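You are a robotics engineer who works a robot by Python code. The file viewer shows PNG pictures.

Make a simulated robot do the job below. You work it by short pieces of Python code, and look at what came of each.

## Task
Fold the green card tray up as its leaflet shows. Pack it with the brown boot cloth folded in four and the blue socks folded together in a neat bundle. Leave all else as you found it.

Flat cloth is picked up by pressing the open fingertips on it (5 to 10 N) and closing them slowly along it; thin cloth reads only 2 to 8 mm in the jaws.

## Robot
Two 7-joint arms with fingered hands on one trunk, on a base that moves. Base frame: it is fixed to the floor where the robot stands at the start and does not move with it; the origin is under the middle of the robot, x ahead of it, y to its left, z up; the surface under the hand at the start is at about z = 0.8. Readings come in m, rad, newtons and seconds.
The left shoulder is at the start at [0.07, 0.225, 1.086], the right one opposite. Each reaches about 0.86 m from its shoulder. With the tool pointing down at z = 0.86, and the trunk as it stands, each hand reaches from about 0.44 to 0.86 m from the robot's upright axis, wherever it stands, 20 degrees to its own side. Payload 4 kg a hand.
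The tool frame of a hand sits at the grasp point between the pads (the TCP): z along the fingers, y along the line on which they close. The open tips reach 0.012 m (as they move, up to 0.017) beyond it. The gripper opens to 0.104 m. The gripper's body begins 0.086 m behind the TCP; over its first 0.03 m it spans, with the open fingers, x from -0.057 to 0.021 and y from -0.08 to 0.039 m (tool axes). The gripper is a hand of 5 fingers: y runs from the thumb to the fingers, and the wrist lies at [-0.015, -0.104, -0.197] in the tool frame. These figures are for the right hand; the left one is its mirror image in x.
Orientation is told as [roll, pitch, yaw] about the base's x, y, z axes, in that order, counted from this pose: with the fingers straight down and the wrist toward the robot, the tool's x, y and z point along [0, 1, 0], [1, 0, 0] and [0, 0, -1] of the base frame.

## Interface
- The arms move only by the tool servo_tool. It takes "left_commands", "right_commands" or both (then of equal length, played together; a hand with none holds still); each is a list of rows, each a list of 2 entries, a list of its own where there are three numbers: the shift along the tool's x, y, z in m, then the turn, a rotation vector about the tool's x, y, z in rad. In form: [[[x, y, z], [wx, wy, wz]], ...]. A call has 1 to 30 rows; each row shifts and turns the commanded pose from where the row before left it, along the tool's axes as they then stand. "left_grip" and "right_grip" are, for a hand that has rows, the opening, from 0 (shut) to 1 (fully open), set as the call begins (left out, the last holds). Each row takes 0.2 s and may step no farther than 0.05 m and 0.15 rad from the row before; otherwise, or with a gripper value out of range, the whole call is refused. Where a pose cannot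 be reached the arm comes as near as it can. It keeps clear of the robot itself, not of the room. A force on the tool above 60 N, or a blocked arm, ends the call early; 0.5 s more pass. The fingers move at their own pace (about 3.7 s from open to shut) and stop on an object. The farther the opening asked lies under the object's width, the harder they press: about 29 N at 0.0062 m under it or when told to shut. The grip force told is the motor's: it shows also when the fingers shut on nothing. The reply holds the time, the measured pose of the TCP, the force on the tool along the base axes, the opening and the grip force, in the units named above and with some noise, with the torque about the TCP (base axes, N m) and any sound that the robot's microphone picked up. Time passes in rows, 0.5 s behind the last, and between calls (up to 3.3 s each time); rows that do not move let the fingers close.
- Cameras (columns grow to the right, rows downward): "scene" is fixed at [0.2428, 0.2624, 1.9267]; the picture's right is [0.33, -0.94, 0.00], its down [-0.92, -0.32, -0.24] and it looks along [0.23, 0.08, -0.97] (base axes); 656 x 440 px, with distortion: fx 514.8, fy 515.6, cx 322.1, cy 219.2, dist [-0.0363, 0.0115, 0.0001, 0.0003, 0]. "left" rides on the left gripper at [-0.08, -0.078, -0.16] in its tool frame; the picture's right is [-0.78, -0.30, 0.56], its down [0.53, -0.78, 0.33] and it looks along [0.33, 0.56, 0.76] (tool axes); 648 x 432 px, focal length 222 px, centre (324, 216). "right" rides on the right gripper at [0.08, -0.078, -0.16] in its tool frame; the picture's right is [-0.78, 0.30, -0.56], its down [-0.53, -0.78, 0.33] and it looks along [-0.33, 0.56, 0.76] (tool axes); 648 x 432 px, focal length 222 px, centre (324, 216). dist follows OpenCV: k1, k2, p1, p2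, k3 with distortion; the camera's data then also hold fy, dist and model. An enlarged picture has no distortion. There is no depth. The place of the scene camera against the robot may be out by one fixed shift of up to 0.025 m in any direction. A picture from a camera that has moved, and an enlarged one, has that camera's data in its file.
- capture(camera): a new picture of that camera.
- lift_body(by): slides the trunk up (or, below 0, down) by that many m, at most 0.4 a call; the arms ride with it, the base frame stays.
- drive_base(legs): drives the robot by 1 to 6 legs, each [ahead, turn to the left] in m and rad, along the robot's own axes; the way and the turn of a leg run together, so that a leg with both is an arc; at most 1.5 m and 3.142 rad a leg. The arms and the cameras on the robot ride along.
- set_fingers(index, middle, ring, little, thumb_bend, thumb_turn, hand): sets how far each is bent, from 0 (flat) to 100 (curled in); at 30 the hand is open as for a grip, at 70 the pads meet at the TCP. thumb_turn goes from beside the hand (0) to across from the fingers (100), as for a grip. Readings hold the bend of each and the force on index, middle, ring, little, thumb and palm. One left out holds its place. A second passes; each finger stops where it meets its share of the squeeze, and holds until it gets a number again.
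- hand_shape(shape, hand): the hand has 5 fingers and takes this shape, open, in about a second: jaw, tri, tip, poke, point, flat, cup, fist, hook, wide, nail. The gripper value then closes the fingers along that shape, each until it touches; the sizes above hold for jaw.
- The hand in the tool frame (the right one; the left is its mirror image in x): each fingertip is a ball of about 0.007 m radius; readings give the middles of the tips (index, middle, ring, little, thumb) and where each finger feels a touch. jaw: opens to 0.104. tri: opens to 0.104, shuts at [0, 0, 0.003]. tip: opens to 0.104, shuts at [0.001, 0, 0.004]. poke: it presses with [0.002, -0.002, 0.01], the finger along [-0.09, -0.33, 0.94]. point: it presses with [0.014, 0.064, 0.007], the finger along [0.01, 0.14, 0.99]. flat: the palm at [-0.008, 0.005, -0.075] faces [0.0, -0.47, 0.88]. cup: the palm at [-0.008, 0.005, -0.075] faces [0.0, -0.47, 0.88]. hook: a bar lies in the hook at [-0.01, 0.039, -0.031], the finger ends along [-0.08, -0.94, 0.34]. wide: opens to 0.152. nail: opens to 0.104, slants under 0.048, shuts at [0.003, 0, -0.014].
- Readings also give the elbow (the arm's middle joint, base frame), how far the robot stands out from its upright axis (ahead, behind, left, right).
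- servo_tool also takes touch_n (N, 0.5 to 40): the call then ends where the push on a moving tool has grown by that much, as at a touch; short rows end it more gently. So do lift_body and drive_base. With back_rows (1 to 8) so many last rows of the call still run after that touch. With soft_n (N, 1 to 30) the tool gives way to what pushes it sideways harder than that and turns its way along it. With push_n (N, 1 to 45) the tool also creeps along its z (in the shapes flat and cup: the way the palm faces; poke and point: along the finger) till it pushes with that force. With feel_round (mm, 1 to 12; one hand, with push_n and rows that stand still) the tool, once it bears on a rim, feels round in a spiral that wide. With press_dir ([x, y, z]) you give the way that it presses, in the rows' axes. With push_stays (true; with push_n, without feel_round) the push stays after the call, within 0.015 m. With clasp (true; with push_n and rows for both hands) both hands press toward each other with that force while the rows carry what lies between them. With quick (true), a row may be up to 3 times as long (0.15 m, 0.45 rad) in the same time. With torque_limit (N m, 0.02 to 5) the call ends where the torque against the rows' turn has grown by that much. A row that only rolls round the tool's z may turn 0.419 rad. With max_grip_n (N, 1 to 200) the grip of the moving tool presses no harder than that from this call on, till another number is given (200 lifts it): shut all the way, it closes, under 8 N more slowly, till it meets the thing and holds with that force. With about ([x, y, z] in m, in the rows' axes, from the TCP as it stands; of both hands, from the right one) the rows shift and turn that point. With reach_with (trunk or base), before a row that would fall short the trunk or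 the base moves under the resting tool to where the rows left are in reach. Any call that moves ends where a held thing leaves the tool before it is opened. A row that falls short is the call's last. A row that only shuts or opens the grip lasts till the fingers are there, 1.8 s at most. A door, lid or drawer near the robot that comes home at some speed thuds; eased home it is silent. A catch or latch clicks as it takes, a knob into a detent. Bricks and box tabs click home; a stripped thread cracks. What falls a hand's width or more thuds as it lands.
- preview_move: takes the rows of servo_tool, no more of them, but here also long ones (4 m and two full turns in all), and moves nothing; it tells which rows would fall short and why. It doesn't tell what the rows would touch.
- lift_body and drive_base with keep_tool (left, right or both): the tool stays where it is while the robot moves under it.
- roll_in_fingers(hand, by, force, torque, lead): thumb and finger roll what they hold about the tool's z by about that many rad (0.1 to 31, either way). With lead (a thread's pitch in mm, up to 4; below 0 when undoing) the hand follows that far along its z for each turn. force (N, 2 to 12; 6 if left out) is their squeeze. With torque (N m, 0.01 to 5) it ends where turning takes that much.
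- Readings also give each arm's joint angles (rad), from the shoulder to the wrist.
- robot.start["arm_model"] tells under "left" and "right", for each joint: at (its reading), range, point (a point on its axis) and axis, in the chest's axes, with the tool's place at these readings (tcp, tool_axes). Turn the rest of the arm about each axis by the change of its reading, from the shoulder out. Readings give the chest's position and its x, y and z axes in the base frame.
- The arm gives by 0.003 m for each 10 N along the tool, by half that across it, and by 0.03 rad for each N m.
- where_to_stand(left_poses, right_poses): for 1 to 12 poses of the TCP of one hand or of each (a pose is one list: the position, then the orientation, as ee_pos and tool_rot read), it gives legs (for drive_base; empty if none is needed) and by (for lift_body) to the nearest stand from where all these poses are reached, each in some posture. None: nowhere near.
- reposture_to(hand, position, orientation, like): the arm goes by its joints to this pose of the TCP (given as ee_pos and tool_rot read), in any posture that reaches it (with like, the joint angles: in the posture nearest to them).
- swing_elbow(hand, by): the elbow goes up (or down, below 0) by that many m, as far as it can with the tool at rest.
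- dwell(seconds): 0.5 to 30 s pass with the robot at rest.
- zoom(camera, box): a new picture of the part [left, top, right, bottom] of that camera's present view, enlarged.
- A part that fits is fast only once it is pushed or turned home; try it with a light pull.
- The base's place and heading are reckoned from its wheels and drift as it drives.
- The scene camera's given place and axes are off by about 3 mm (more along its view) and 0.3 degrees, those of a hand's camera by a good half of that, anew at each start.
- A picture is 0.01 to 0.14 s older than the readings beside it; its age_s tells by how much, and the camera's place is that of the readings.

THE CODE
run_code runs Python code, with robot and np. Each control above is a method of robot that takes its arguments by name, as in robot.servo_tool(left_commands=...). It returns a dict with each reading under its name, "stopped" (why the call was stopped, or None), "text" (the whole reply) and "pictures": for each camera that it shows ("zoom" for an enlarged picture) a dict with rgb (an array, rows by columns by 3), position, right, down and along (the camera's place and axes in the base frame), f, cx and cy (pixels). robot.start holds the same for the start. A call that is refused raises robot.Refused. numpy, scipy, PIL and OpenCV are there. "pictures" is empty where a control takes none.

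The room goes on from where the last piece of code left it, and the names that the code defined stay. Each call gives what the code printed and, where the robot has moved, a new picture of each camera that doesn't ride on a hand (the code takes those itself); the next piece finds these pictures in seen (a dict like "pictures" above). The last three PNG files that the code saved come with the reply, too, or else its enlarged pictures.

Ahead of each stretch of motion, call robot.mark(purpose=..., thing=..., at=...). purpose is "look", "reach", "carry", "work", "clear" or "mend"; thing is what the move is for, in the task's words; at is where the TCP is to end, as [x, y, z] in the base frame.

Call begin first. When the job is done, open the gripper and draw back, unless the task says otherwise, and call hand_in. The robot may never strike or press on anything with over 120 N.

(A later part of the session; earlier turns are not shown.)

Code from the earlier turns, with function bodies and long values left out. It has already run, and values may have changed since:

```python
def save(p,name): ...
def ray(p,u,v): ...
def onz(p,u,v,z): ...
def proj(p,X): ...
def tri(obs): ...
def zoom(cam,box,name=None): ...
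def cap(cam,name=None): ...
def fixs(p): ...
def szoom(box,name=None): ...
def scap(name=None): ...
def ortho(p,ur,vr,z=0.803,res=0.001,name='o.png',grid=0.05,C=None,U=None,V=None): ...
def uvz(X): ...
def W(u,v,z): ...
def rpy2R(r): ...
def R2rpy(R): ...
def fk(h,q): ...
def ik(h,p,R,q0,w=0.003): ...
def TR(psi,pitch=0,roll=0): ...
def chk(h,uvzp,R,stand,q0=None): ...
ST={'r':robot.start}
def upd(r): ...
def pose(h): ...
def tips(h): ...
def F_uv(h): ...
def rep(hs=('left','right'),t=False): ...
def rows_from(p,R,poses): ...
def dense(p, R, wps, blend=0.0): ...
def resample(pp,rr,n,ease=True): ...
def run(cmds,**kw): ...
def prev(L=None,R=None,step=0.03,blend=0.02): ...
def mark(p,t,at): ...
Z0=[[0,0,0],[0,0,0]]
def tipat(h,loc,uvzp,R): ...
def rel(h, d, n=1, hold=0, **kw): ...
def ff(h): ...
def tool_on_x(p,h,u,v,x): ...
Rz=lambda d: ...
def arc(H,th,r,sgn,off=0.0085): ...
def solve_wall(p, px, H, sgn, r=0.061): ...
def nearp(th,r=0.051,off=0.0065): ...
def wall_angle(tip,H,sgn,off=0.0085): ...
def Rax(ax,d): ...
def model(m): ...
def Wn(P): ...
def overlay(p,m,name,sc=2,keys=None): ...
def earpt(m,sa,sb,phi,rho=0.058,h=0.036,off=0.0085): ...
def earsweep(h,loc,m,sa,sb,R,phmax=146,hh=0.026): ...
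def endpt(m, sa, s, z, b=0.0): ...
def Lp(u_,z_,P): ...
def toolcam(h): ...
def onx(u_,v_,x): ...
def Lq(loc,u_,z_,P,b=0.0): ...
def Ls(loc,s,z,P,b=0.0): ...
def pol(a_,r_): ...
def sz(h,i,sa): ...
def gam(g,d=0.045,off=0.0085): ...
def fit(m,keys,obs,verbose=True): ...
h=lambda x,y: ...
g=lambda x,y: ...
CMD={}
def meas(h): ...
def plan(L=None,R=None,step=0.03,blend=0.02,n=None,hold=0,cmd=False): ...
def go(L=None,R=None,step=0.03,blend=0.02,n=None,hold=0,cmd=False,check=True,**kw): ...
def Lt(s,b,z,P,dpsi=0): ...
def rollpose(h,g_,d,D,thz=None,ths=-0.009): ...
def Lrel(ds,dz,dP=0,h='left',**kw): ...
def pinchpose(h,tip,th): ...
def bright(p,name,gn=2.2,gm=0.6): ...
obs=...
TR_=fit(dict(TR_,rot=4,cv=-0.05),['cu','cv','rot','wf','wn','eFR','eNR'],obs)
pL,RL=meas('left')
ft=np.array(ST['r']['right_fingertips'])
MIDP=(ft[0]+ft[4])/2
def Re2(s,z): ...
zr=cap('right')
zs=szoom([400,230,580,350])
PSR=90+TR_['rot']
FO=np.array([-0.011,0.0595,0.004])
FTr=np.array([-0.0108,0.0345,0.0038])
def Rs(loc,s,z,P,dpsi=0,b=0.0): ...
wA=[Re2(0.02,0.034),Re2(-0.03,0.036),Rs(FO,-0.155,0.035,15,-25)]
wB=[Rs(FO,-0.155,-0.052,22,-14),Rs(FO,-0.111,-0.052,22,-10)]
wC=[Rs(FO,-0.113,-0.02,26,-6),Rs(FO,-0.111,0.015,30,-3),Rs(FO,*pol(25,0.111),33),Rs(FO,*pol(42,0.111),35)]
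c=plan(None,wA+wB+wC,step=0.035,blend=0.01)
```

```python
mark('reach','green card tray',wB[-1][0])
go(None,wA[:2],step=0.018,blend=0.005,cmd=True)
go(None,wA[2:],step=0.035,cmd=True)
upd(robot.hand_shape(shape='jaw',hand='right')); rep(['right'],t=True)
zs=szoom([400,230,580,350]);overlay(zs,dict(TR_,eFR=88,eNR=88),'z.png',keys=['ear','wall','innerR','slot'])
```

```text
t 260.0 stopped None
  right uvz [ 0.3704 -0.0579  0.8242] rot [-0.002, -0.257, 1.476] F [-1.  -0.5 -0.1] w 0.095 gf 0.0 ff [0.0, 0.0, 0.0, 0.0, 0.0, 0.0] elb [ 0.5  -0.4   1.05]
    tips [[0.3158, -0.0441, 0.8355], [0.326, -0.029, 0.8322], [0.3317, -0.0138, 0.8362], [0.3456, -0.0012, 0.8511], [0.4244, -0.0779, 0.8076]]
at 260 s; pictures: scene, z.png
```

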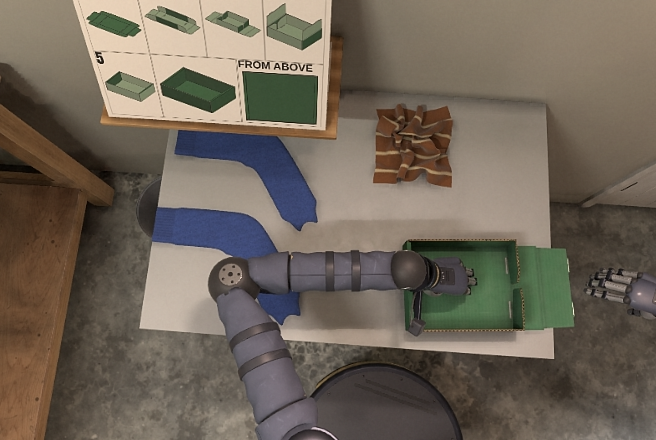

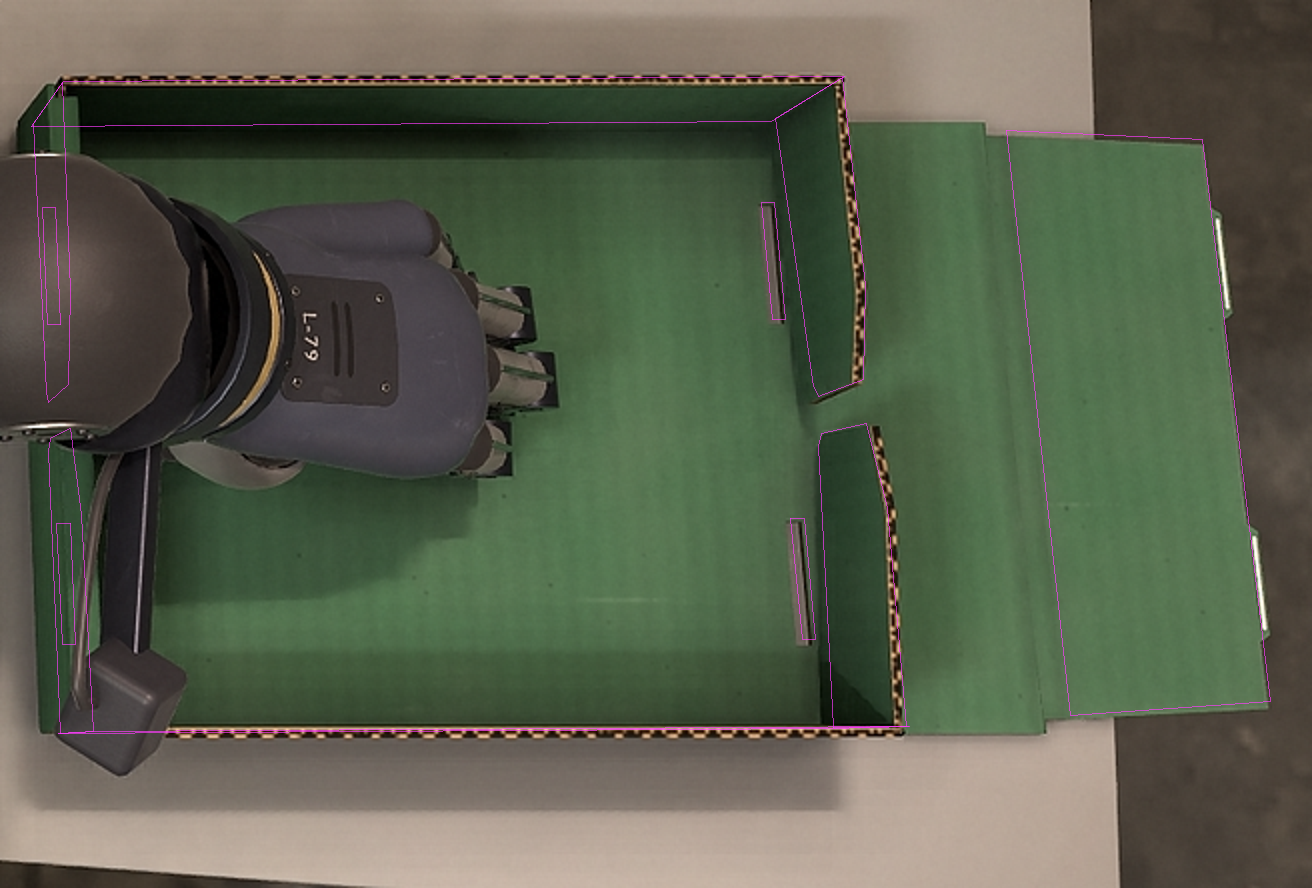

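```python
TR_.update(cv=-0.050,eFR=88,eNR=87)
wB=[Rs(FO,-0.157,-0.052,22,-14),Rs(FO,-0.111,-0.052,22,-10)]
wC=[Rs(FO,-0.113,-0.02,26,-6),Rs(FO,-0.111,0.015,30,-3),Rs(FO,*pol(25,0.111),33),Rs(FO,*pol(42,0.111),35)]
go(None,wB,step=0.025,blend=0.008,cmd=True); print(ff('right'),sz('right',1,1))
mark('work','green card tray',wC[-1][0])
go(None,wC,step=0.015,blend=0.006,cmd=True); print(ff('right'),sz('right',1,1)); rep()
KR=['outerR','rimR','innerR','earNR','earFR','wall']
m=dict(TR_,aR=45,bR=5,cR=10)
zs=szoom([400,230,620,360]);overlay(zs,m,'z.png',keys=KR)
zr=cap('right');overlay(zr,m,'b.png',keys=KR)
```

```text
[0.1 0.3 0.1 0.  0.1 0.2] [-0.111  -0.0528  0.0003]
[0.1 1.4 0.  0.  0.  0. ] [-0.0834  0.0736  0.001 ]
t 266.7 stopped None
   | right joints allow a turn about the tool's z of: [4.887, -0.524]
  left uvz [ 0.0062 -0.0572  0.8138] rot [0.004, -0.012, -1.229] F [-1.3 -0.1 14.2] w 0.0835 gf 0.9 ff [0.0, 7.9, 0.1, 0.1, 6.7, 0.0] elb [-0.41 -0.1   1.01]
  right uvz [ 0.2992 -0.0401  0.8446] rot [0.003, -0.607, 1.913] F [ 2.4 -1.8 -1.5] w 0.0979 gf 0.0 ff [0.1, 1.4, 0.0, 0.0, 0.0, 0.0] elb [ 0.44 -0.31  0.99]
at 267 s; pictures: scene, z.png, b.png
```

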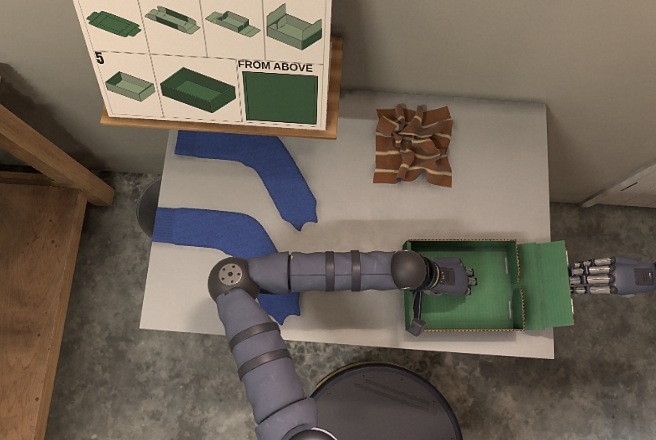

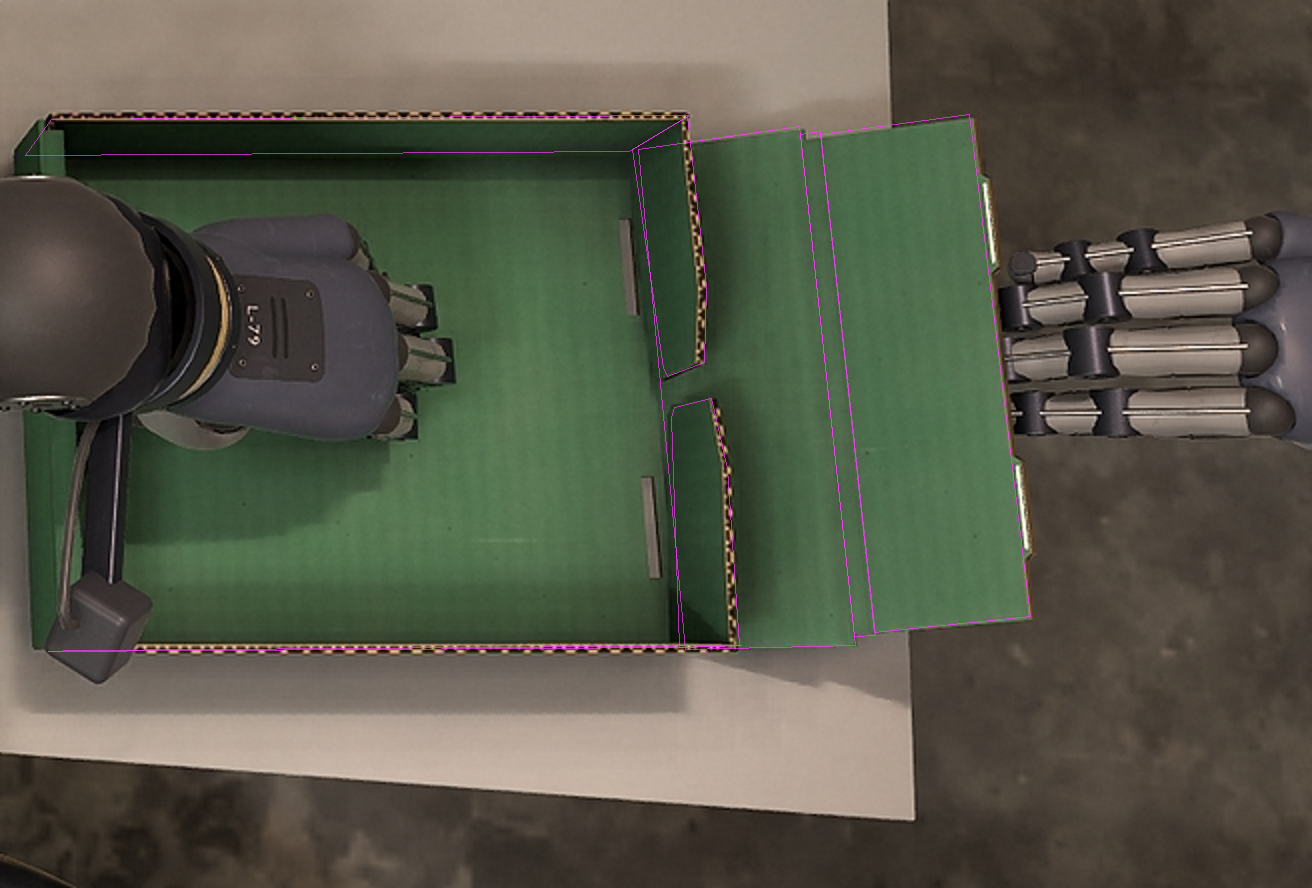

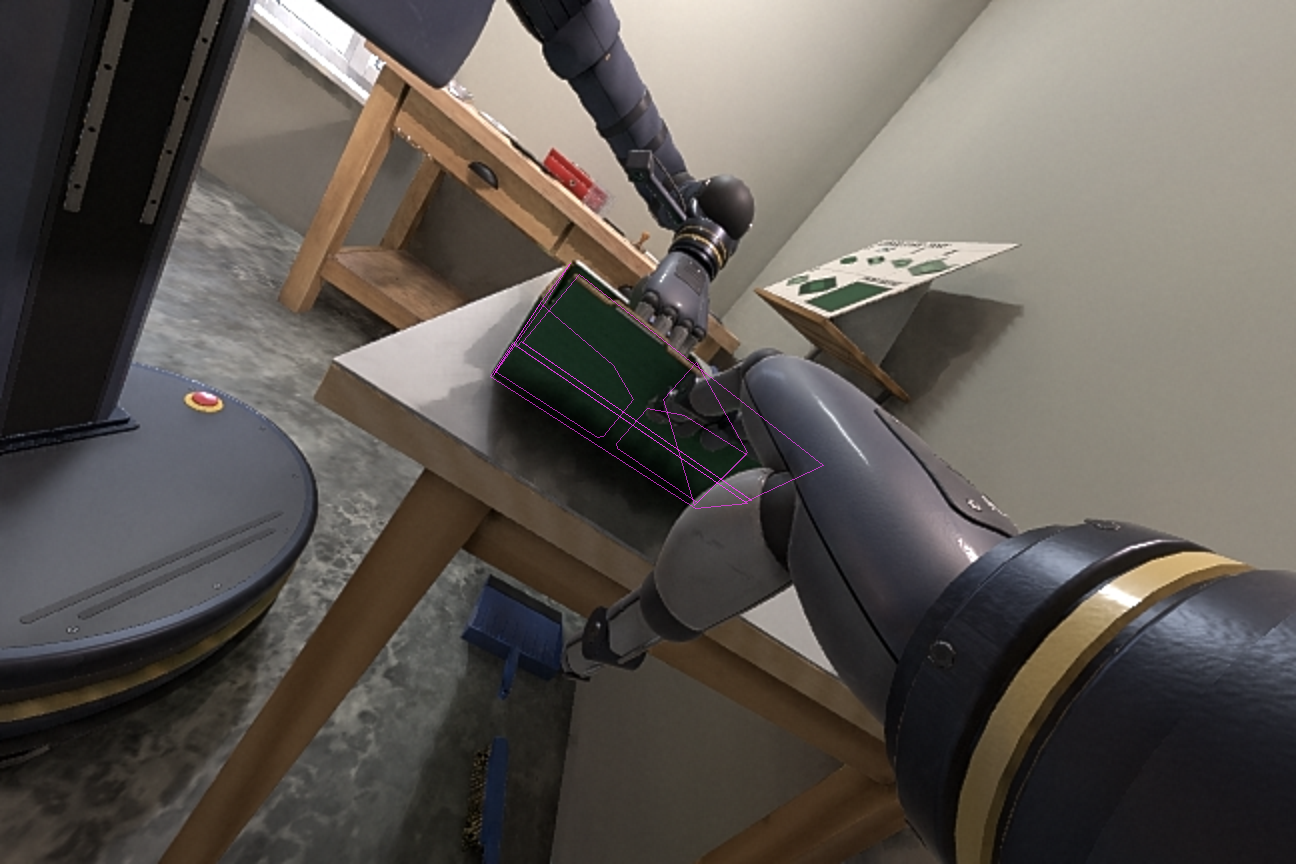

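```python
wp=[Rs(FO*(1-f)+FTr*f,*pol(42+f*44,0.110),35) for f in (0.25,0.5,0.75,1.0)]
mark('work','green card tray',Rs(FTr,*gam(60,d=0.048),36)[0])
go(None,wp,n=11,blend=0.004,cmd=True,right_grip=0.52); print(ff('right'),sz('right',1,1),ST['r']['right_width'])
wp=[Rs(FTr,*(gam(g_,d=dd)-[0.001,0]),36) for g_,dd in ((18,0.046),(32,0.048),(46,0.049),(60,0.049))]
go(None,wp,step=0.009,blend=0.003,cmd=True); print(ff('right'),sz('right',1,1),sz('right',4,1)); rep()
m=dict(TR_,aR=90,bR=25,cR=35,eFR=90,eNR=90)
zs=szoom([400,230,580,350]);overlay(zs,m,'z.png',keys=KR)
zl=zoom('left',[200,0,480,220]);overlay(zl,m,'b.png',keys=KR)
```

```text
[0.  0.9 0.1 0.  0.1 0.1] [-0.0078  0.1102 -0.0001] 0.0536
[0.1 3.  0.  0.  0.  0. ] [0.0387 0.1002 0.0007] [-0.0169  0.0604 -0.0105]
t 272.1 stopped None
   | right joints allow a turn about the tool's z of: [1.222, -1.745]
  left uvz [ 0.0063 -0.0573  0.8138] rot [0.005, -0.012, -1.227] F [-1.4  0.2 14.6] w 0.0835 gf 0.5 ff [0.1, 8.2, 0.0, 0.1, 6.5, 0.1] elb [-0.41 -0.1   1.01]
  right uvz [ 0.1555 -0.0519  0.885 ] rot [0.0, -0.63, 1.913] F [ 3.9 -0.9  1.7] w 0.0536 gf 0.1 ff [0.1, 3.0, 0.0, 0.0, 0.0, 0.0] elb [ 0.44 -0.32  0.98]
at 272 s; pictures: scene, z.png, b.png
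```

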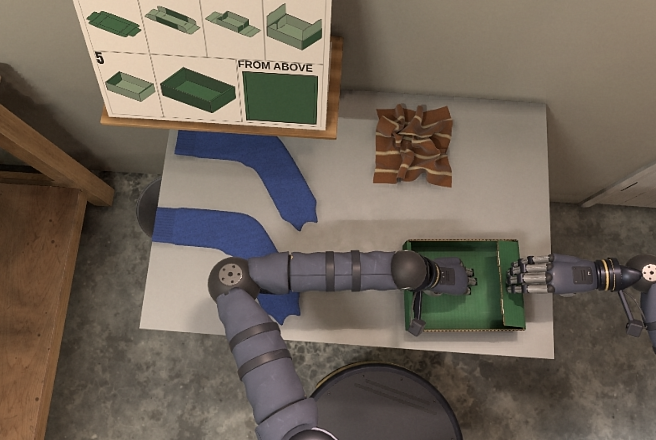

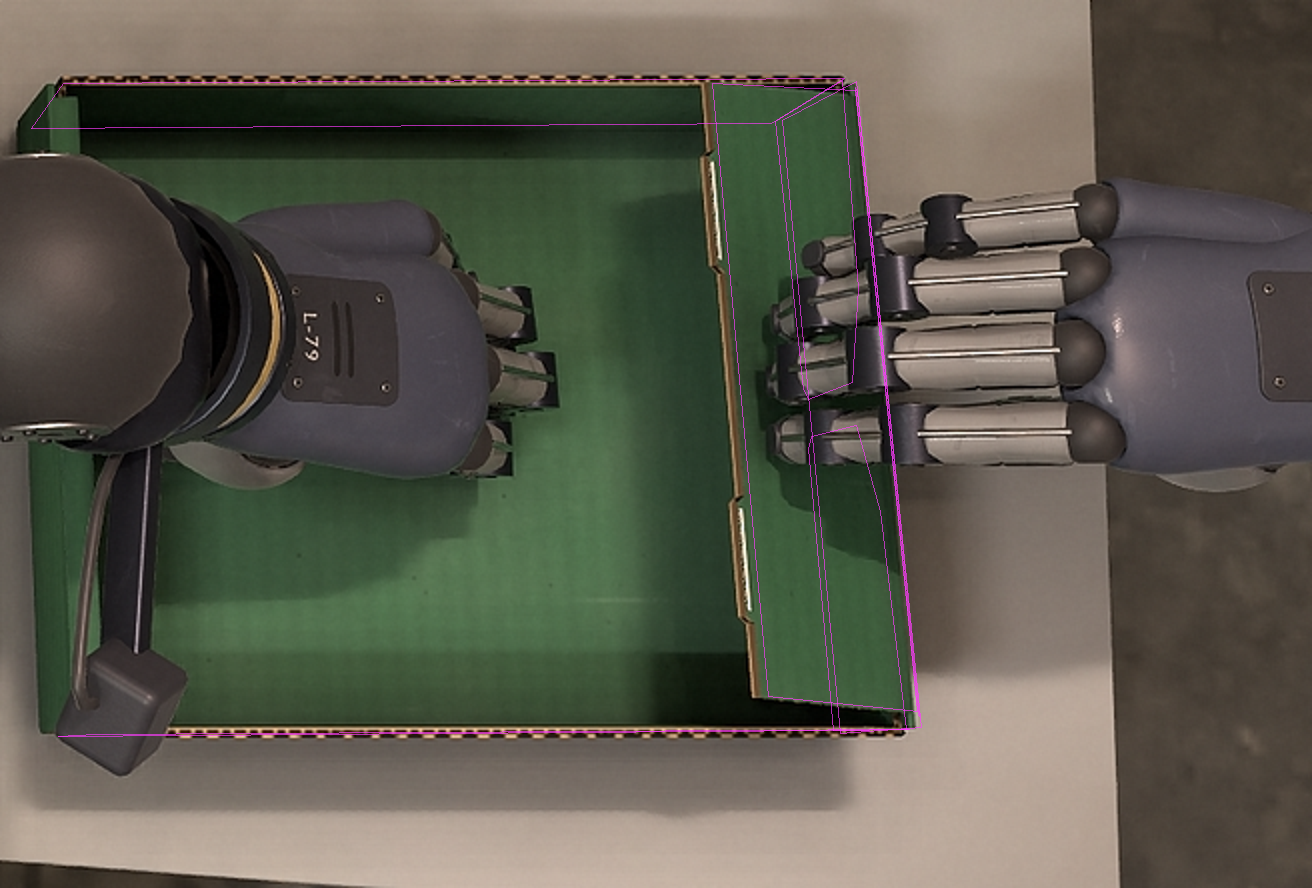

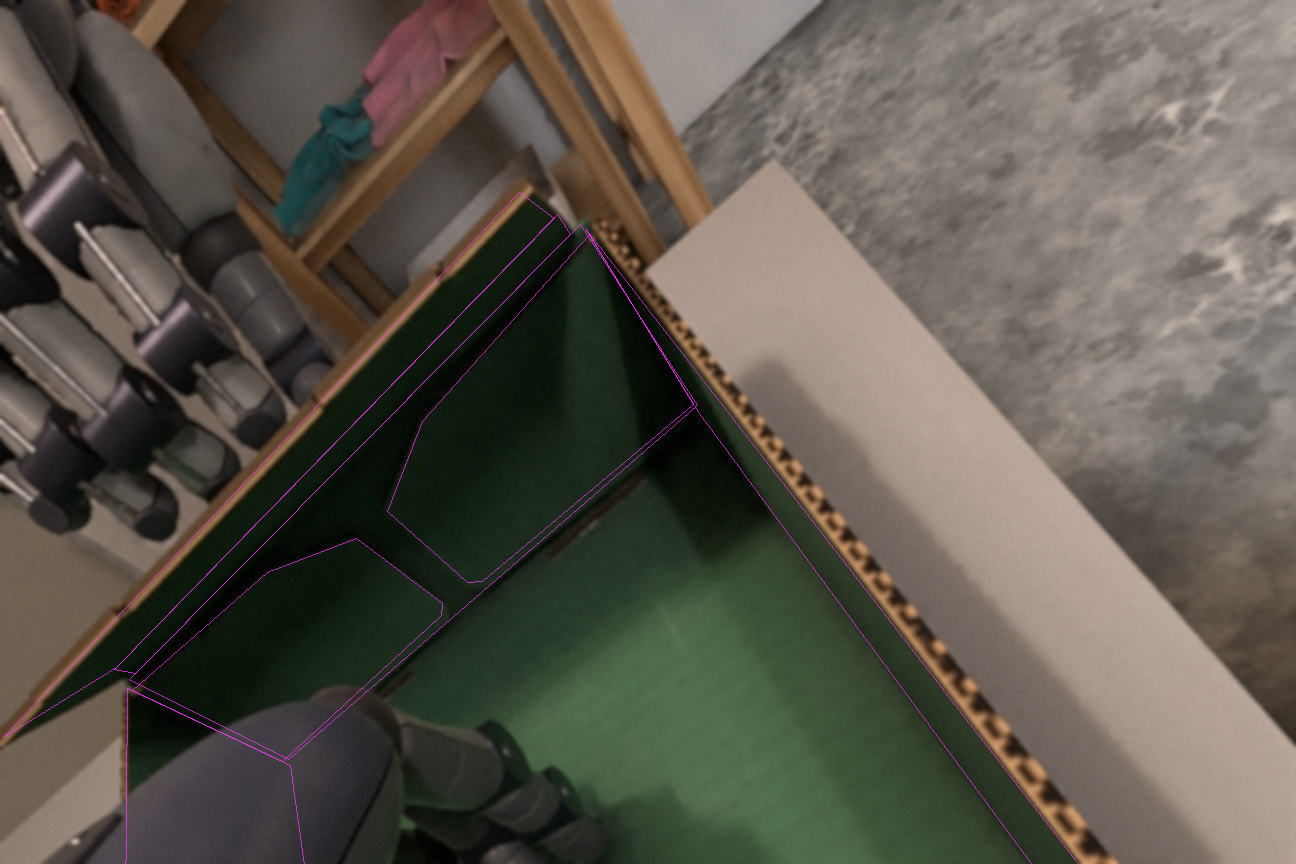

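```python
def rp(tip,P): return Rs(FTr,tip[0],tip[1],P)
wp=[rp((0.0465,0.088),34),rp((0.050,0.076),29),rp((0.0505,0.065),26),rp((0.0485,0.056),26)]
mark('work','green card tray',pinchpose('right',(0.0255,0.021),(-0.0098,0.021))[0][0])
go(None,wp,step=0.007,blend=0.003,cmd=True); print(ff('right'),sz('right',1,1),sz('right',4,1),F_uv('right'))
zl=zoom('left',[200,0,480,220],'a.png')
if ff('right').max()<9:
    for tip,th in (((0.0445,0.041),(-0.0108,0.028)),((0.035,0.028),(-0.0105,0.024)),((0.0265,0.022),(-0.0098,0.021))):
        w,gr=pinchpose('right',tip,th)
        go(None,[w],n=4,cmd=True,right_grip=gr,max_grip_n=14); print(round(gr,3),sz('right',1,1),sz('right',4,1),ff('right'),F_uv('right'),ST['r']['right_width'])
        if ff('right').max()>12: break
rep()
zl=zoom('left',[200,0,480,220],'b.png')
zs=szoom([400,230,580,350],'z.png')
```

```text
[0.4 1.9 0.1 0.  0.  0. ] [ 0.0495  0.0558 -0.0004] [-0.014   0.0261 -0.0111] [-2.4804 -1.5025  3.4   ]
0.407 [0.0472 0.0426 0.0001] [-0.0078  0.03   -0.0104] [3.  1.  0.1 0.1 0.5 0. ] [-0.884  -1.7288  5.    ] 0.0425
STOPPED stopped in row 4 (right hand): the held thing left the tool; the commanded pose is now the measured one
0.3 [0.0405 0.0314 0.0008] [-0.0076  0.0283 -0.0104] [2.8 0.8 0.  0.  1.5 0. ] [-2.1909 -1.5811  2.9   ] 0.0349
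0.21 [0.0284 0.0255 0.0009] [-0.0062  0.0264 -0.0112] [ 5.1  1.8  0.4  0.  10.3  0.1] [ 0.2217 -2.2363  4.8   ] 0.0266
t 278.7 stopped None
   | right joints allow a turn about the tool's z of: [4.014, -2.269]
  left uvz [ 0.0062 -0.0573  0.8138] rot [0.005, -0.012, -1.227] F [-1.9  0.4 14.3] w 0.0835 gf 0.3 ff [0.1, 8.3, 0.1, 0.0, 6.4, 0.1] elb [-0.41 -0.1   1.01]
  right uvz [ 0.1567 -0.0518  0.8295] rot [0.0, -0.047, 1.913] F [ 0.2 -2.2  4.8] w 0.0266 gf 13.8 ff [5.1, 1.8, 0.4, 0.0, 10.3, 0.1] elb [ 0.44 -0.29  1.03]
at 279 s; pictures: scene, a.png, b.png, z.png
```

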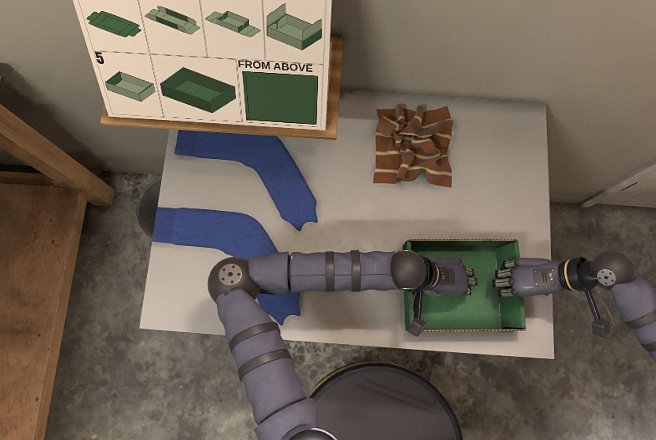

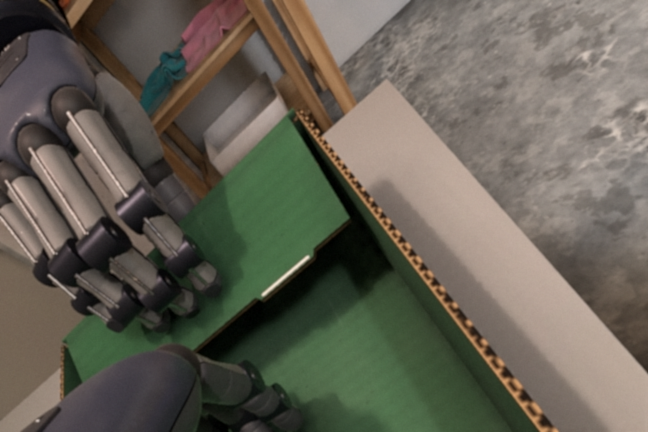

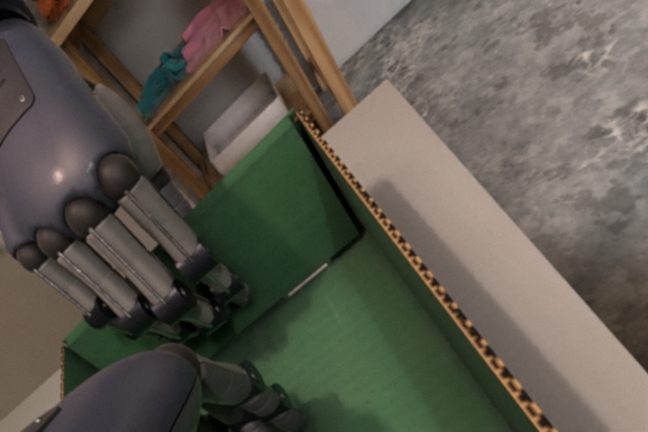

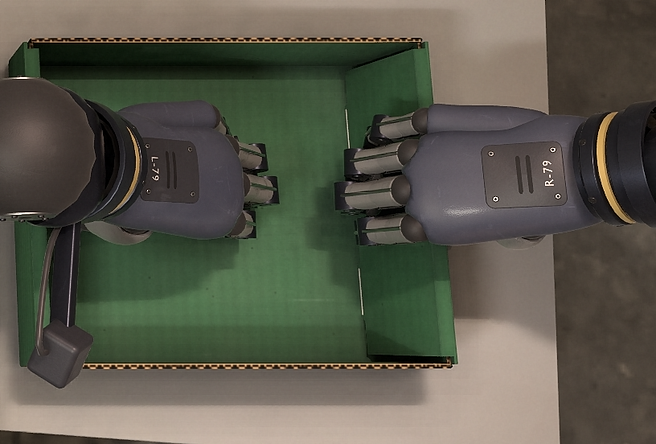

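```python
CMD['right']=meas('right')
mark('work','green card tray',W(*endpt(TR_,1,0.004,0.024,b=-0.011)))
Lrel(-0.0075,0.003,dP=1.5,h='right',n=3,hold=3,right_grip=0.02,max_grip_n=24); print(sz('right',0,1),sz('right',1,1),sz('right',4,1),ff('right'),F_uv('right'),ST['r']['right_width']); rep()
p=zoom('left',[300,80,400,170]);bright(p,'a.png',2.5)
if ST['r']['right_width']<0.0195 and not ST['r']['stopped']:
    Lrel(-0.002,-0.011,dP=-7,h='right',n=5,hold=2); print(sz('right',0,1),sz('right',1,1),sz('right',4,1),ff('right'),F_uv('right'),ST['r']['right_width']); rep()
    p=zoom('left',[300,80,400,170]);bright(p,'b.png',2.5)
```

```text
[ 0.025   0.0263 -0.0167] [0.0242 0.027  0.0004] [-0.0058  0.0272 -0.0104] [11.9  6.4  2.1  0.4 17.2  0. ] [-5.4376 -0.1813  0.3   ] 0.0202
t 280.1 stopped None
   | right joints allow a turn about the tool's z of: [3.665, -2.094]
  left uvz [ 0.006  -0.0574  0.8139] rot [0.004, -0.012, -1.229] F [ 0.1  0.1 14.5] w 0.0835 gf 0.2 ff [0.0, 7.3, 0.0, 0.0, 7.8, 0.1] elb [-0.41 -0.1   1.01]
  right uvz [ 0.1604 -0.052   0.8307] rot [0.007, -0.073, 1.922] F [-5.4 -0.2  0.3] w 0.0202 gf 23.4 ff [11.9, 6.4, 2.1, 0.4, 17.2, 0.0] elb [ 0.44 -0.29  1.02]
at 280 s; pictures: scene, a.png
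```

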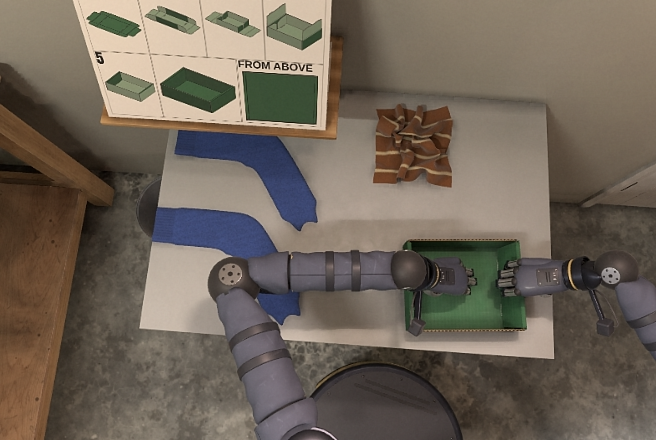

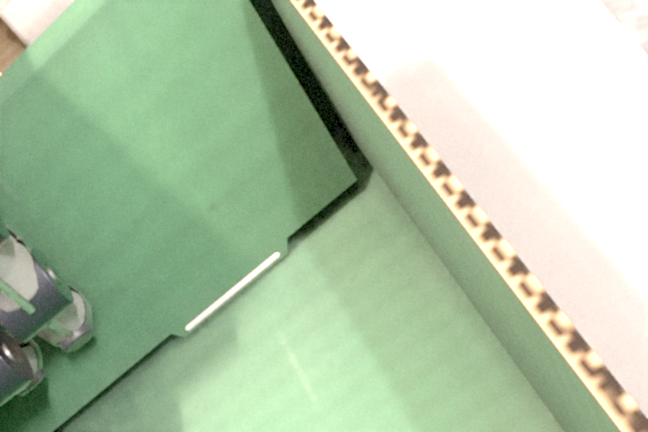

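```python
Lrel(0.0,0.004,dP=3,h='right',n=3,hold=3); print(sz('right',0,1),sz('right',1,1),sz('right',4,1),ff('right'),F_uv('right'),ST['r']['right_width']); rep()
p=zoom('left',[300,80,400,170]);bright(p,'a.png',2.0)
```

```text
[ 0.0126  0.0293 -0.0156] [ 0.013   0.0298 -0.0004] [-0.0079  0.0284 -0.0114] [ 8.3  2.8  0.   0.7 15.7  0.1] [ 2.2757 -3.8303 -3.9   ] 0.013
t 281.8 stopped None
   | right joints allow a turn about the tool's z of: [3.665, -2.094]
  left uvz [ 0.0072 -0.057   0.8146] rot [0.005, -0.018, -1.229] F [-1.   0.2 15.3] w 0.0835 gf 0.2 ff [0.2, 10.1, 0.1, 0.0, 5.8, 0.0] elb [-0.41 -0.1   1.01]
  right uvz [ 0.1655 -0.0513  0.8326] rot [0.0, -0.124, 1.918] F [ 2.3 -3.8 -3.9] w 0.013 gf 24.2 ff [8.3, 2.8, 0.0, 0.7, 15.7, 0.1] elb [ 0.44 -0.3   1.02]
at 282 s; pictures: scene, a.png
```

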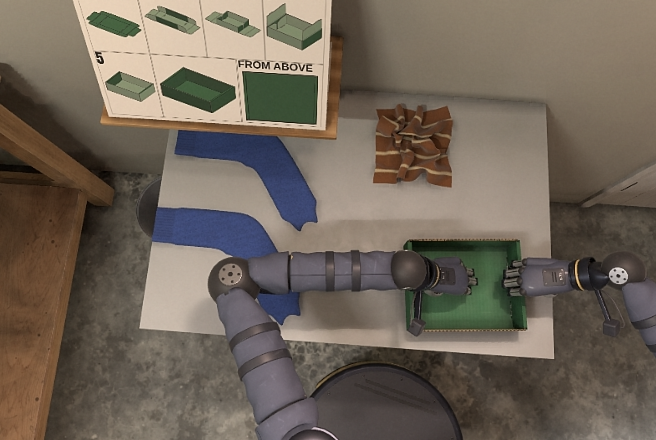

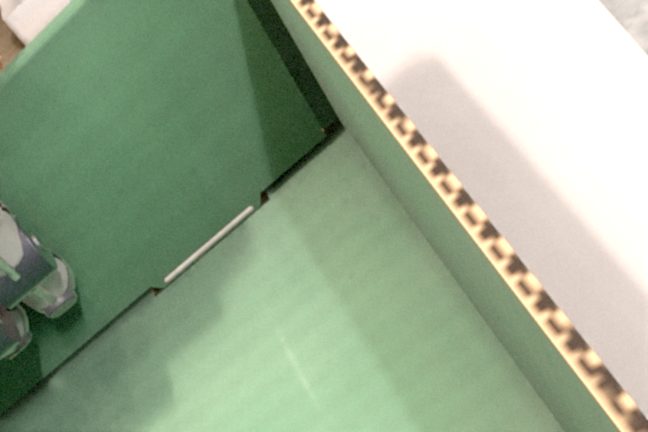

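```python
mark('work','green card tray',W(0.1665,-0.051,0.822))
Lrel(-0.001,-0.011,dP=-7,h='right',n=5,hold=2)
print(ST['r']['text'])
```

```text
clock: 283.4
left_ee_pos: [0.4453, 0.0614, 0.814]
left_tool_rot: [0.005, -0.01, -1.227]
left_wrist_force: [2.2, 1.0, 15.1]
left_mean force: [2.54, -0.27, 15.36]
left_still pressing with: 15
left_wrist_torque: [0.17, 0.28, -0.11]
left_width: 0.0839
left_gripper_force: 0.6
left_shape: jaw
left_bend: [38.0, 40.0, 37.0, 40.0, 37.0, 99.0]
left_finger forces: [0.0, 8.1, 0.1, 0.1, 8.1, 0.0]
left_fingertips: [[-0.0062, 0.0486, 0.004], [0.011, 0.0458, 0.0024], [0.0264, 0.0498, -0.0001], [0.0426, 0.0468, -0.0141], [0.0006, -0.0499, 0.0031]]
left_touch: [-, [0.0083, 0.047, 0.0108], -, -, [-0.0029, -0.0562, 0.0096]]
left_joint angles: [1.246, 0.813, -1.438, 2.047, 1.328, -0.923, -0.01]
left_elbow: [0.3, 0.451, 1.012]
right_ee_pos: [0.4929, -0.0894, 0.8299]
right_tool_rot: [0.0, -0.01, 1.916]
right_wrist_force: [-2.2, -3.3, 9.1]
right_mean force: [-2.2, -2.76, 9.05]
right_wrist_torque: [0.16, -0.22, 0.1]
right_width: 0.0101
right_gripper_force: 24.1
right_shape: jaw
right_bend: [69.0, 68.0, 68.0, 69.0, 67.0, 100.0]
right_finger forces: [11.7, 4.5, 1.6, 0.3, 20.8, 0.1]
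right_fingertips: [[0.0051, 0.0105, 0.004], [-0.0112, 0.0108, 0.002], [-0.0274, 0.0118, -0.0013], [-0.0432, 0.0123, -0.012], [0.0002, -0.0077, 0.0023]]
right_touch: [[0.005, 0.0059, 0.0033], [-0.0108, 0.0057, 0.0024], [-0.0274, 0.0059, -0.0009], [-0.0426, 0.0059, -0.0131], [0.0001, -0.0028, 0.0023]]
right_joint angles: [1.351, 0.667, -1.436, 1.573, 1.981, -1.246, -1.121]
right_elbow: [0.336, -0.413, 1.029]
right joints allow a turn about the tool's z of: [3.491, -2.269]
trunk travel left (down, up): [-0.581, 0.359]
robot x, y, heading: [0.0011, -0.001, 0.0]
stands out: [0.6, 0.27, 0.52, 0.49]
chest position: [-0.0021, -0.0004, 1.086]
chest axes: [[1.0, -0.0001, 0.0022], [0.0001, 1.0, 0.0005], [-0.0022, -0.0005, 1.0]]
at 283 s; pictures: scene
```

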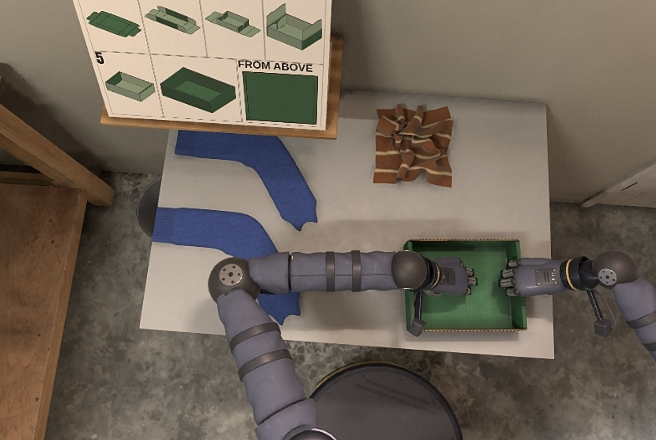

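```python
Lrel(-0.002,-0.005,dP=-4,h='right',n=3,hold=2)
print(ST['r']['text'])
```

```text
clock: 284.5
left_ee_pos: [0.4451, 0.0615, 0.8141]
left_tool_rot: [0.007, -0.01, -1.227]
left_wrist_force: [3.0, 0.0, 14.8]
left_mean force: [2.91, 0.29, 14.71]
left_still pressing with: 15
left_wrist_torque: [0.3, 0.34, -0.11]
left_width: 0.0839
left_gripper_force: 0.4
left_shape: jaw
left_bend: [38.0, 40.0, 37.0, 40.0, 37.0, 99.0]
left_finger forces: [0.0, 6.4, 0.1, 0.0, 9.2, 0.0]
left_fingertips: [[-0.0062, 0.0486, 0.004], [0.011, 0.0458, 0.0024], [0.0264, 0.0498, -0.0001], [0.0426, 0.0468, -0.0141], [0.0006, -0.0499, 0.0031]]
left_touch: [-, [0.0077, 0.047, 0.011], -, -, [-0.0038, -0.0562, 0.0108]]
left_joint angles: [1.246, 0.812, -1.438, 2.047, 1.326, -0.923, -0.01]
left_elbow: [0.3, 0.451, 1.011]
right_ee_pos: [0.4929, -0.0893, 0.8292]
right_tool_rot: [-0.007, 0.052, 1.92]
right_wrist_force: [-2.4, -1.8, 15.0]
right_mean force: [-2.27, -2.1, 14.95]
right_wrist_torque: [0.07, -0.11, 0.22]
right_width: 0.0104
right_gripper_force: 24.2
right_shape: jaw
right_bend: [69.0, 68.0, 68.0, 69.0, 67.0, 100.0]
right_finger forces: [13.4, 5.5, 1.6, 0.1, 21.4, 0.0]
right_fingertips: [[0.0051, 0.0105, 0.004], [-0.0112, 0.0108, 0.002], [-0.0269, 0.0106, -0.0004], [-0.0426, 0.0109, -0.0135], [0.0002, -0.0077, 0.0023]]
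right_touch: [[0.0048, 0.0057, 0.0033], [-0.0113, 0.0059, 0.003], [-0.027, 0.0062, -0.0013], -, [0.0006, -0.0031, 0.0007]]
right_joint angles: [1.375, 0.653, -1.461, 1.592, 1.929, -1.25, -1.077]
right_elbow: [0.339, -0.41, 1.035]
right joints allow a turn about the tool's z of: [3.491, -2.269]
trunk travel left (down, up): [-0.581, 0.359]
robot x, y, heading: [0.0011, -0.001, 0.0]
stands out: [0.6, 0.27, 0.52, 0.48]
chest position: [-0.0027, -0.0001, 1.086]
chest axes: [[1.0, 0.0, 0.0029], [0.0, 1.0, 0.0002], [-0.0029, -0.0002, 1.0]]
at 285 s; pictures: scene
```

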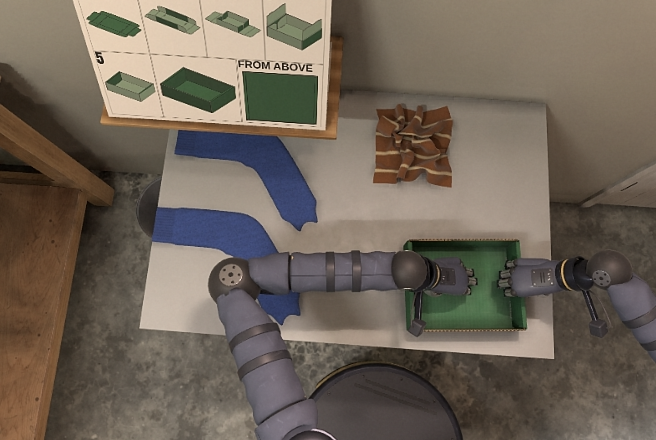

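```python
pl=cap('left','l.png'); pr=cap('right','r.png')
print(pl['rgb'].shape)
import inspect
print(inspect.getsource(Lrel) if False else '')
for X in [W(0.152,-0.09,0.805),W(0.152,0.0,0.805)]:
    print(proj(pl,X),proj(pr,X))
rep(['left','right'],'') if False else None
```

```text
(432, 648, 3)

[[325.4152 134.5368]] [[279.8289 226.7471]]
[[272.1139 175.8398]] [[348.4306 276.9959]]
at 285 s; pictures: l.png, r.png
```

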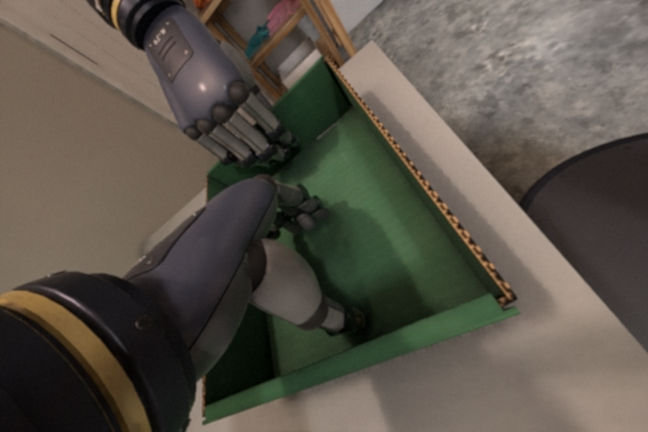

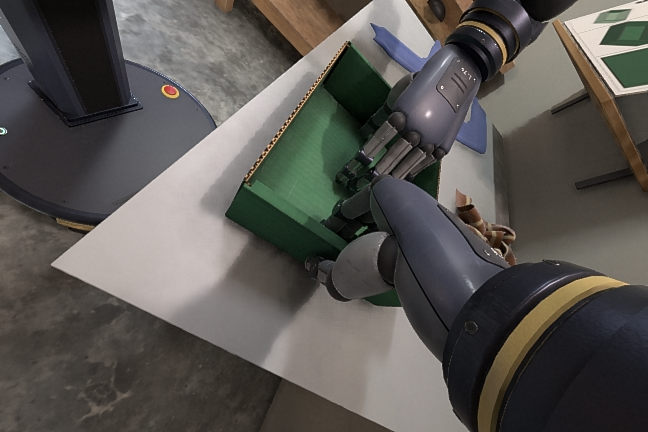

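```python
z1=robot.zoom(camera='left',box=[270,70,390,170])['pictures']['zoom']; bright(z1,'z1.png',2.2)
z2=robot.zoom(camera='right',box=[220,160,380,300])['pictures']['zoom']; bright(z2,'z2.png',1.8)
print(uvz(np.array(ST['r']['right_ee_pos'])))
print([np.round(x,4) for x in tips('right')])
```

```text
[ 0.1647 -0.0508  0.8292]
[array([ 0.1549, -0.0567,  0.8246]), array([ 0.1531, -0.0405,  0.8267]), array([ 0.1518, -0.0249,  0.8292]), array([ 0.1495, -0.0094,  0.8424]), array([ 0.1725, -0.0504,  0.8273])]
at 285 s; pictures: z1.png, z2.png
```

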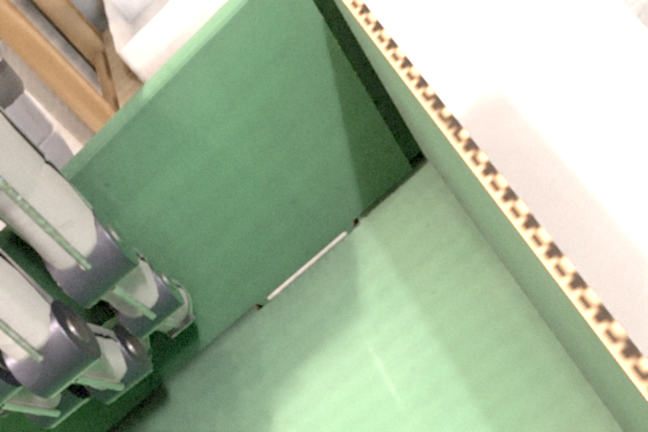

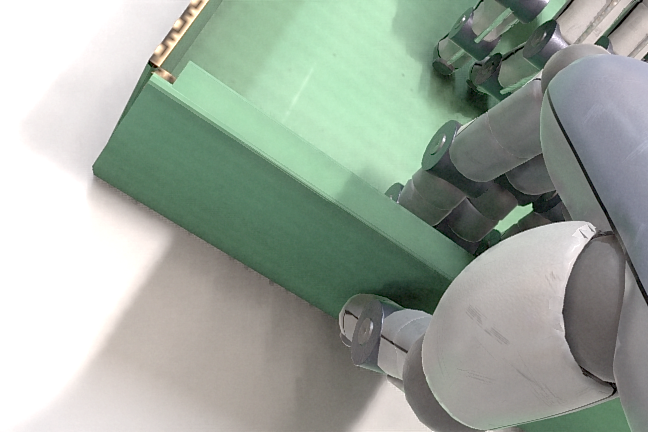

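```python
Lrel(-0.0015,-0.004,dP=-3,h='right',n=3,hold=2)
r=ST['r']; print(r['text'])
```

```text
clock: 285.6
left_ee_pos: [0.4446, 0.0614, 0.8141]
left_tool_rot: [0.007, -0.01, -1.227]
left_wrist_force: [3.4, -0.5, 13.7]
left_mean force: [3.65, -0.23, 13.64]
left_still pressing with: 15
left_wrist_torque: [0.26, 0.32, -0.15]
left_width: 0.0846
left_gripper_force: 0.1
left_shape: jaw
left_bend: [38.0, 39.0, 37.0, 40.0, 37.0, 99.0]
left_finger forces: [0.1, 6.3, 0.1, 0.0, 8.4, 0.0]
left_fingertips: [[-0.0062, 0.0486, 0.004], [0.0112, 0.0484, 0.0034], [0.0264, 0.0498, -0.0001], [0.0426, 0.0468, -0.0141], [0.0014, -0.0487, 0.0038]]
left_touch: [-, [0.0077, 0.0498, 0.0115], -, -, [-0.0017, -0.056, 0.0095]]
left_joint angles: [1.244, 0.812, -1.438, 2.047, 1.326, -0.923, -0.009]
left_elbow: [0.3, 0.451, 1.012]
right_ee_pos: [0.493, -0.0893, 0.8282]
right_tool_rot: [-0.011, 0.106, 1.918]
right_wrist_force: [-4.4, -0.9, 21.8]
right_mean force: [-4.06, -1.12, 21.67]
right_wrist_torque: [0.12, -0.18, 0.2]
right_width: 0.0119
right_gripper_force: 24.0
right_shape: jaw
right_bend: [69.0, 69.0, 68.0, 69.0, 67.0, 100.0]
right_finger forces: [14.4, 7.0, 2.0, 0.1, 23.1, 0.0]
right_fingertips: [[0.0052, 0.011, 0.0019], [-0.0112, 0.0108, 0.002], [-0.0269, 0.0106, -0.0004], [-0.0419, 0.0114, -0.0116], [0.0006, -0.0081, 0.0003]]
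right_touch: [[0.0051, 0.0067, 0.0035], [-0.0113, 0.0059, 0.0019], [-0.0271, 0.0059, -0.0002], -, [0.001, -0.003, 0.0012]]
right_joint angles: [1.41, 0.639, -1.503, 1.606, 1.897, -1.243, -1.038]
right_elbow: [0.343, -0.406, 1.044]
right joints allow a turn about the tool's z of: [3.491, -2.269]
trunk travel left (down, up): [-0.581, 0.359]
robot x, y, heading: [0.0011, -0.001, 0.0]
stands out: [0.59, 0.27, 0.52, 0.48]
chest position: [-0.0034, 0.0, 1.0863]
chest axes: [[1.0, -0.0001, 0.0035], [0.0001, 1.0, 0.0001], [-0.0035, -0.0001, 1.0]]
heard: click, click
at 286 s; pictures: scene
```

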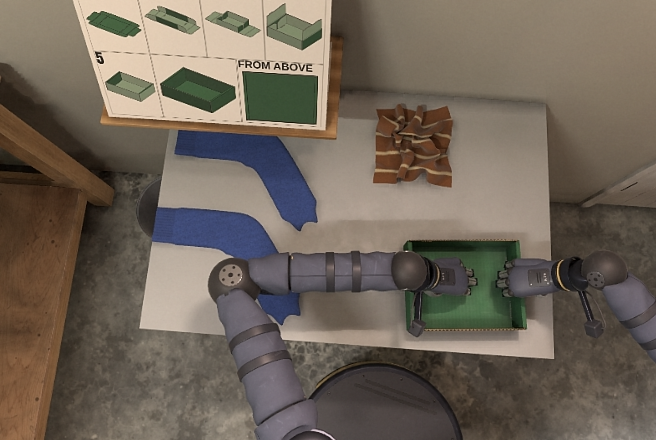

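```python
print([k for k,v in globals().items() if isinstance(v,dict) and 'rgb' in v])
print(robot.start['pictures'].keys())
import glob,os
print(sorted(glob.glob('*.png'),key=os.path.getmtime))
pc=szoom([355,90,475,200],'cloth.png')
ortho(pc,(-0.2,0.08),(0.14,0.42),z=0.803,res=0.0004,name='cloth_o.png')
import inspect
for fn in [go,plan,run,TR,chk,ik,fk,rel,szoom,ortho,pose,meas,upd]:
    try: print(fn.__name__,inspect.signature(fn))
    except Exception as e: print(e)
```

```text
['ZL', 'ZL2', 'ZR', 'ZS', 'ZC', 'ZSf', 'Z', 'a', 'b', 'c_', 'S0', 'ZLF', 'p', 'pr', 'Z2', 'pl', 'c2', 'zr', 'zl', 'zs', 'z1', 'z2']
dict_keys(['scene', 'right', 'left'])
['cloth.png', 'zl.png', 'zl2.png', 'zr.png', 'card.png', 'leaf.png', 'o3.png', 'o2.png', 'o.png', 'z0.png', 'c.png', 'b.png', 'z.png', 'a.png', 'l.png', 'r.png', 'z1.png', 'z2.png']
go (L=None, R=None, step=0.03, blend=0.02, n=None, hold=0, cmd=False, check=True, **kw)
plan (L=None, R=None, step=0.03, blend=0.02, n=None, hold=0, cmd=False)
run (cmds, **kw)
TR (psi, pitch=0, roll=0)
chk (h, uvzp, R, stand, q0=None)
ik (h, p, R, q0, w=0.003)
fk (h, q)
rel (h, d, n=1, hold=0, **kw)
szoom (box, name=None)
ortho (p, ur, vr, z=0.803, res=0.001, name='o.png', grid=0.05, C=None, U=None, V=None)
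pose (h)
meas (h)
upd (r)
at 286 s; pictures: cloth.png, cloth_o.png
```

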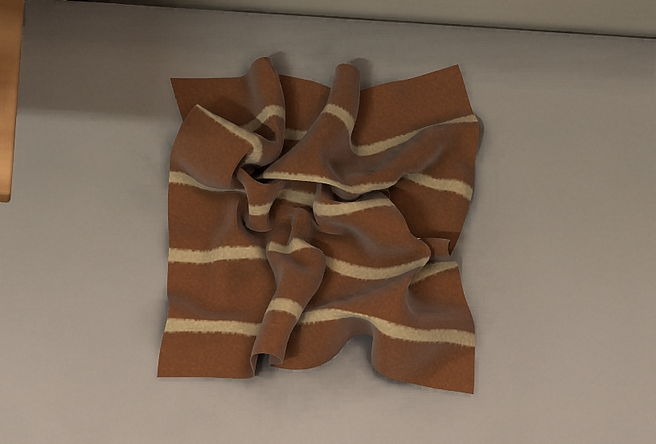

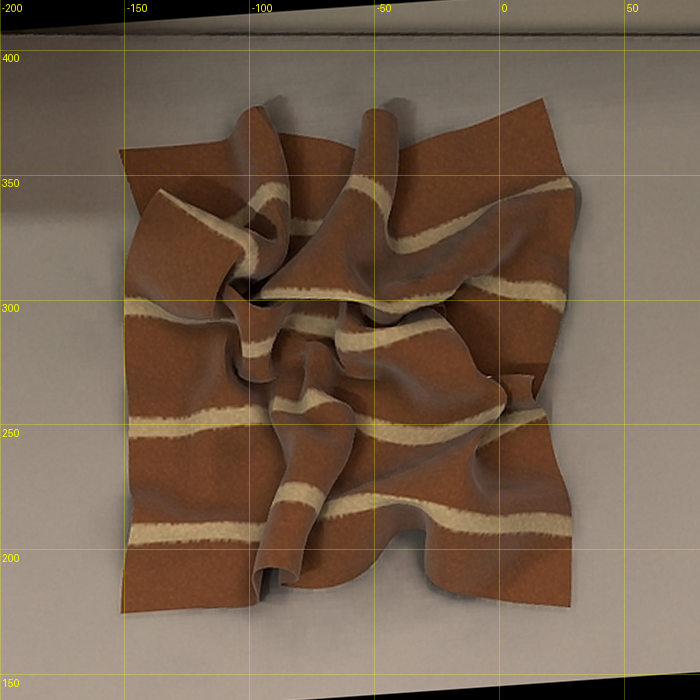

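```python
S=robot.start['pictures']
bright(S['left'],'a.png',1.5); bright(S['right'],'b.png',1.5)
zz=robot.zoom(camera='right',box=[0,0,300,200])['pictures']['zoom']; bright(zz,'c.png',1.6)
print(uvz(np.array(S['left']['position'])),uvz(np.array(S['right']['position'])))
```

```text
[-0.1617 -0.0077  1.1302] [ 0.0892 -0.1069  1.1934]
at 286 s; pictures: a.png, b.png, c.png
```

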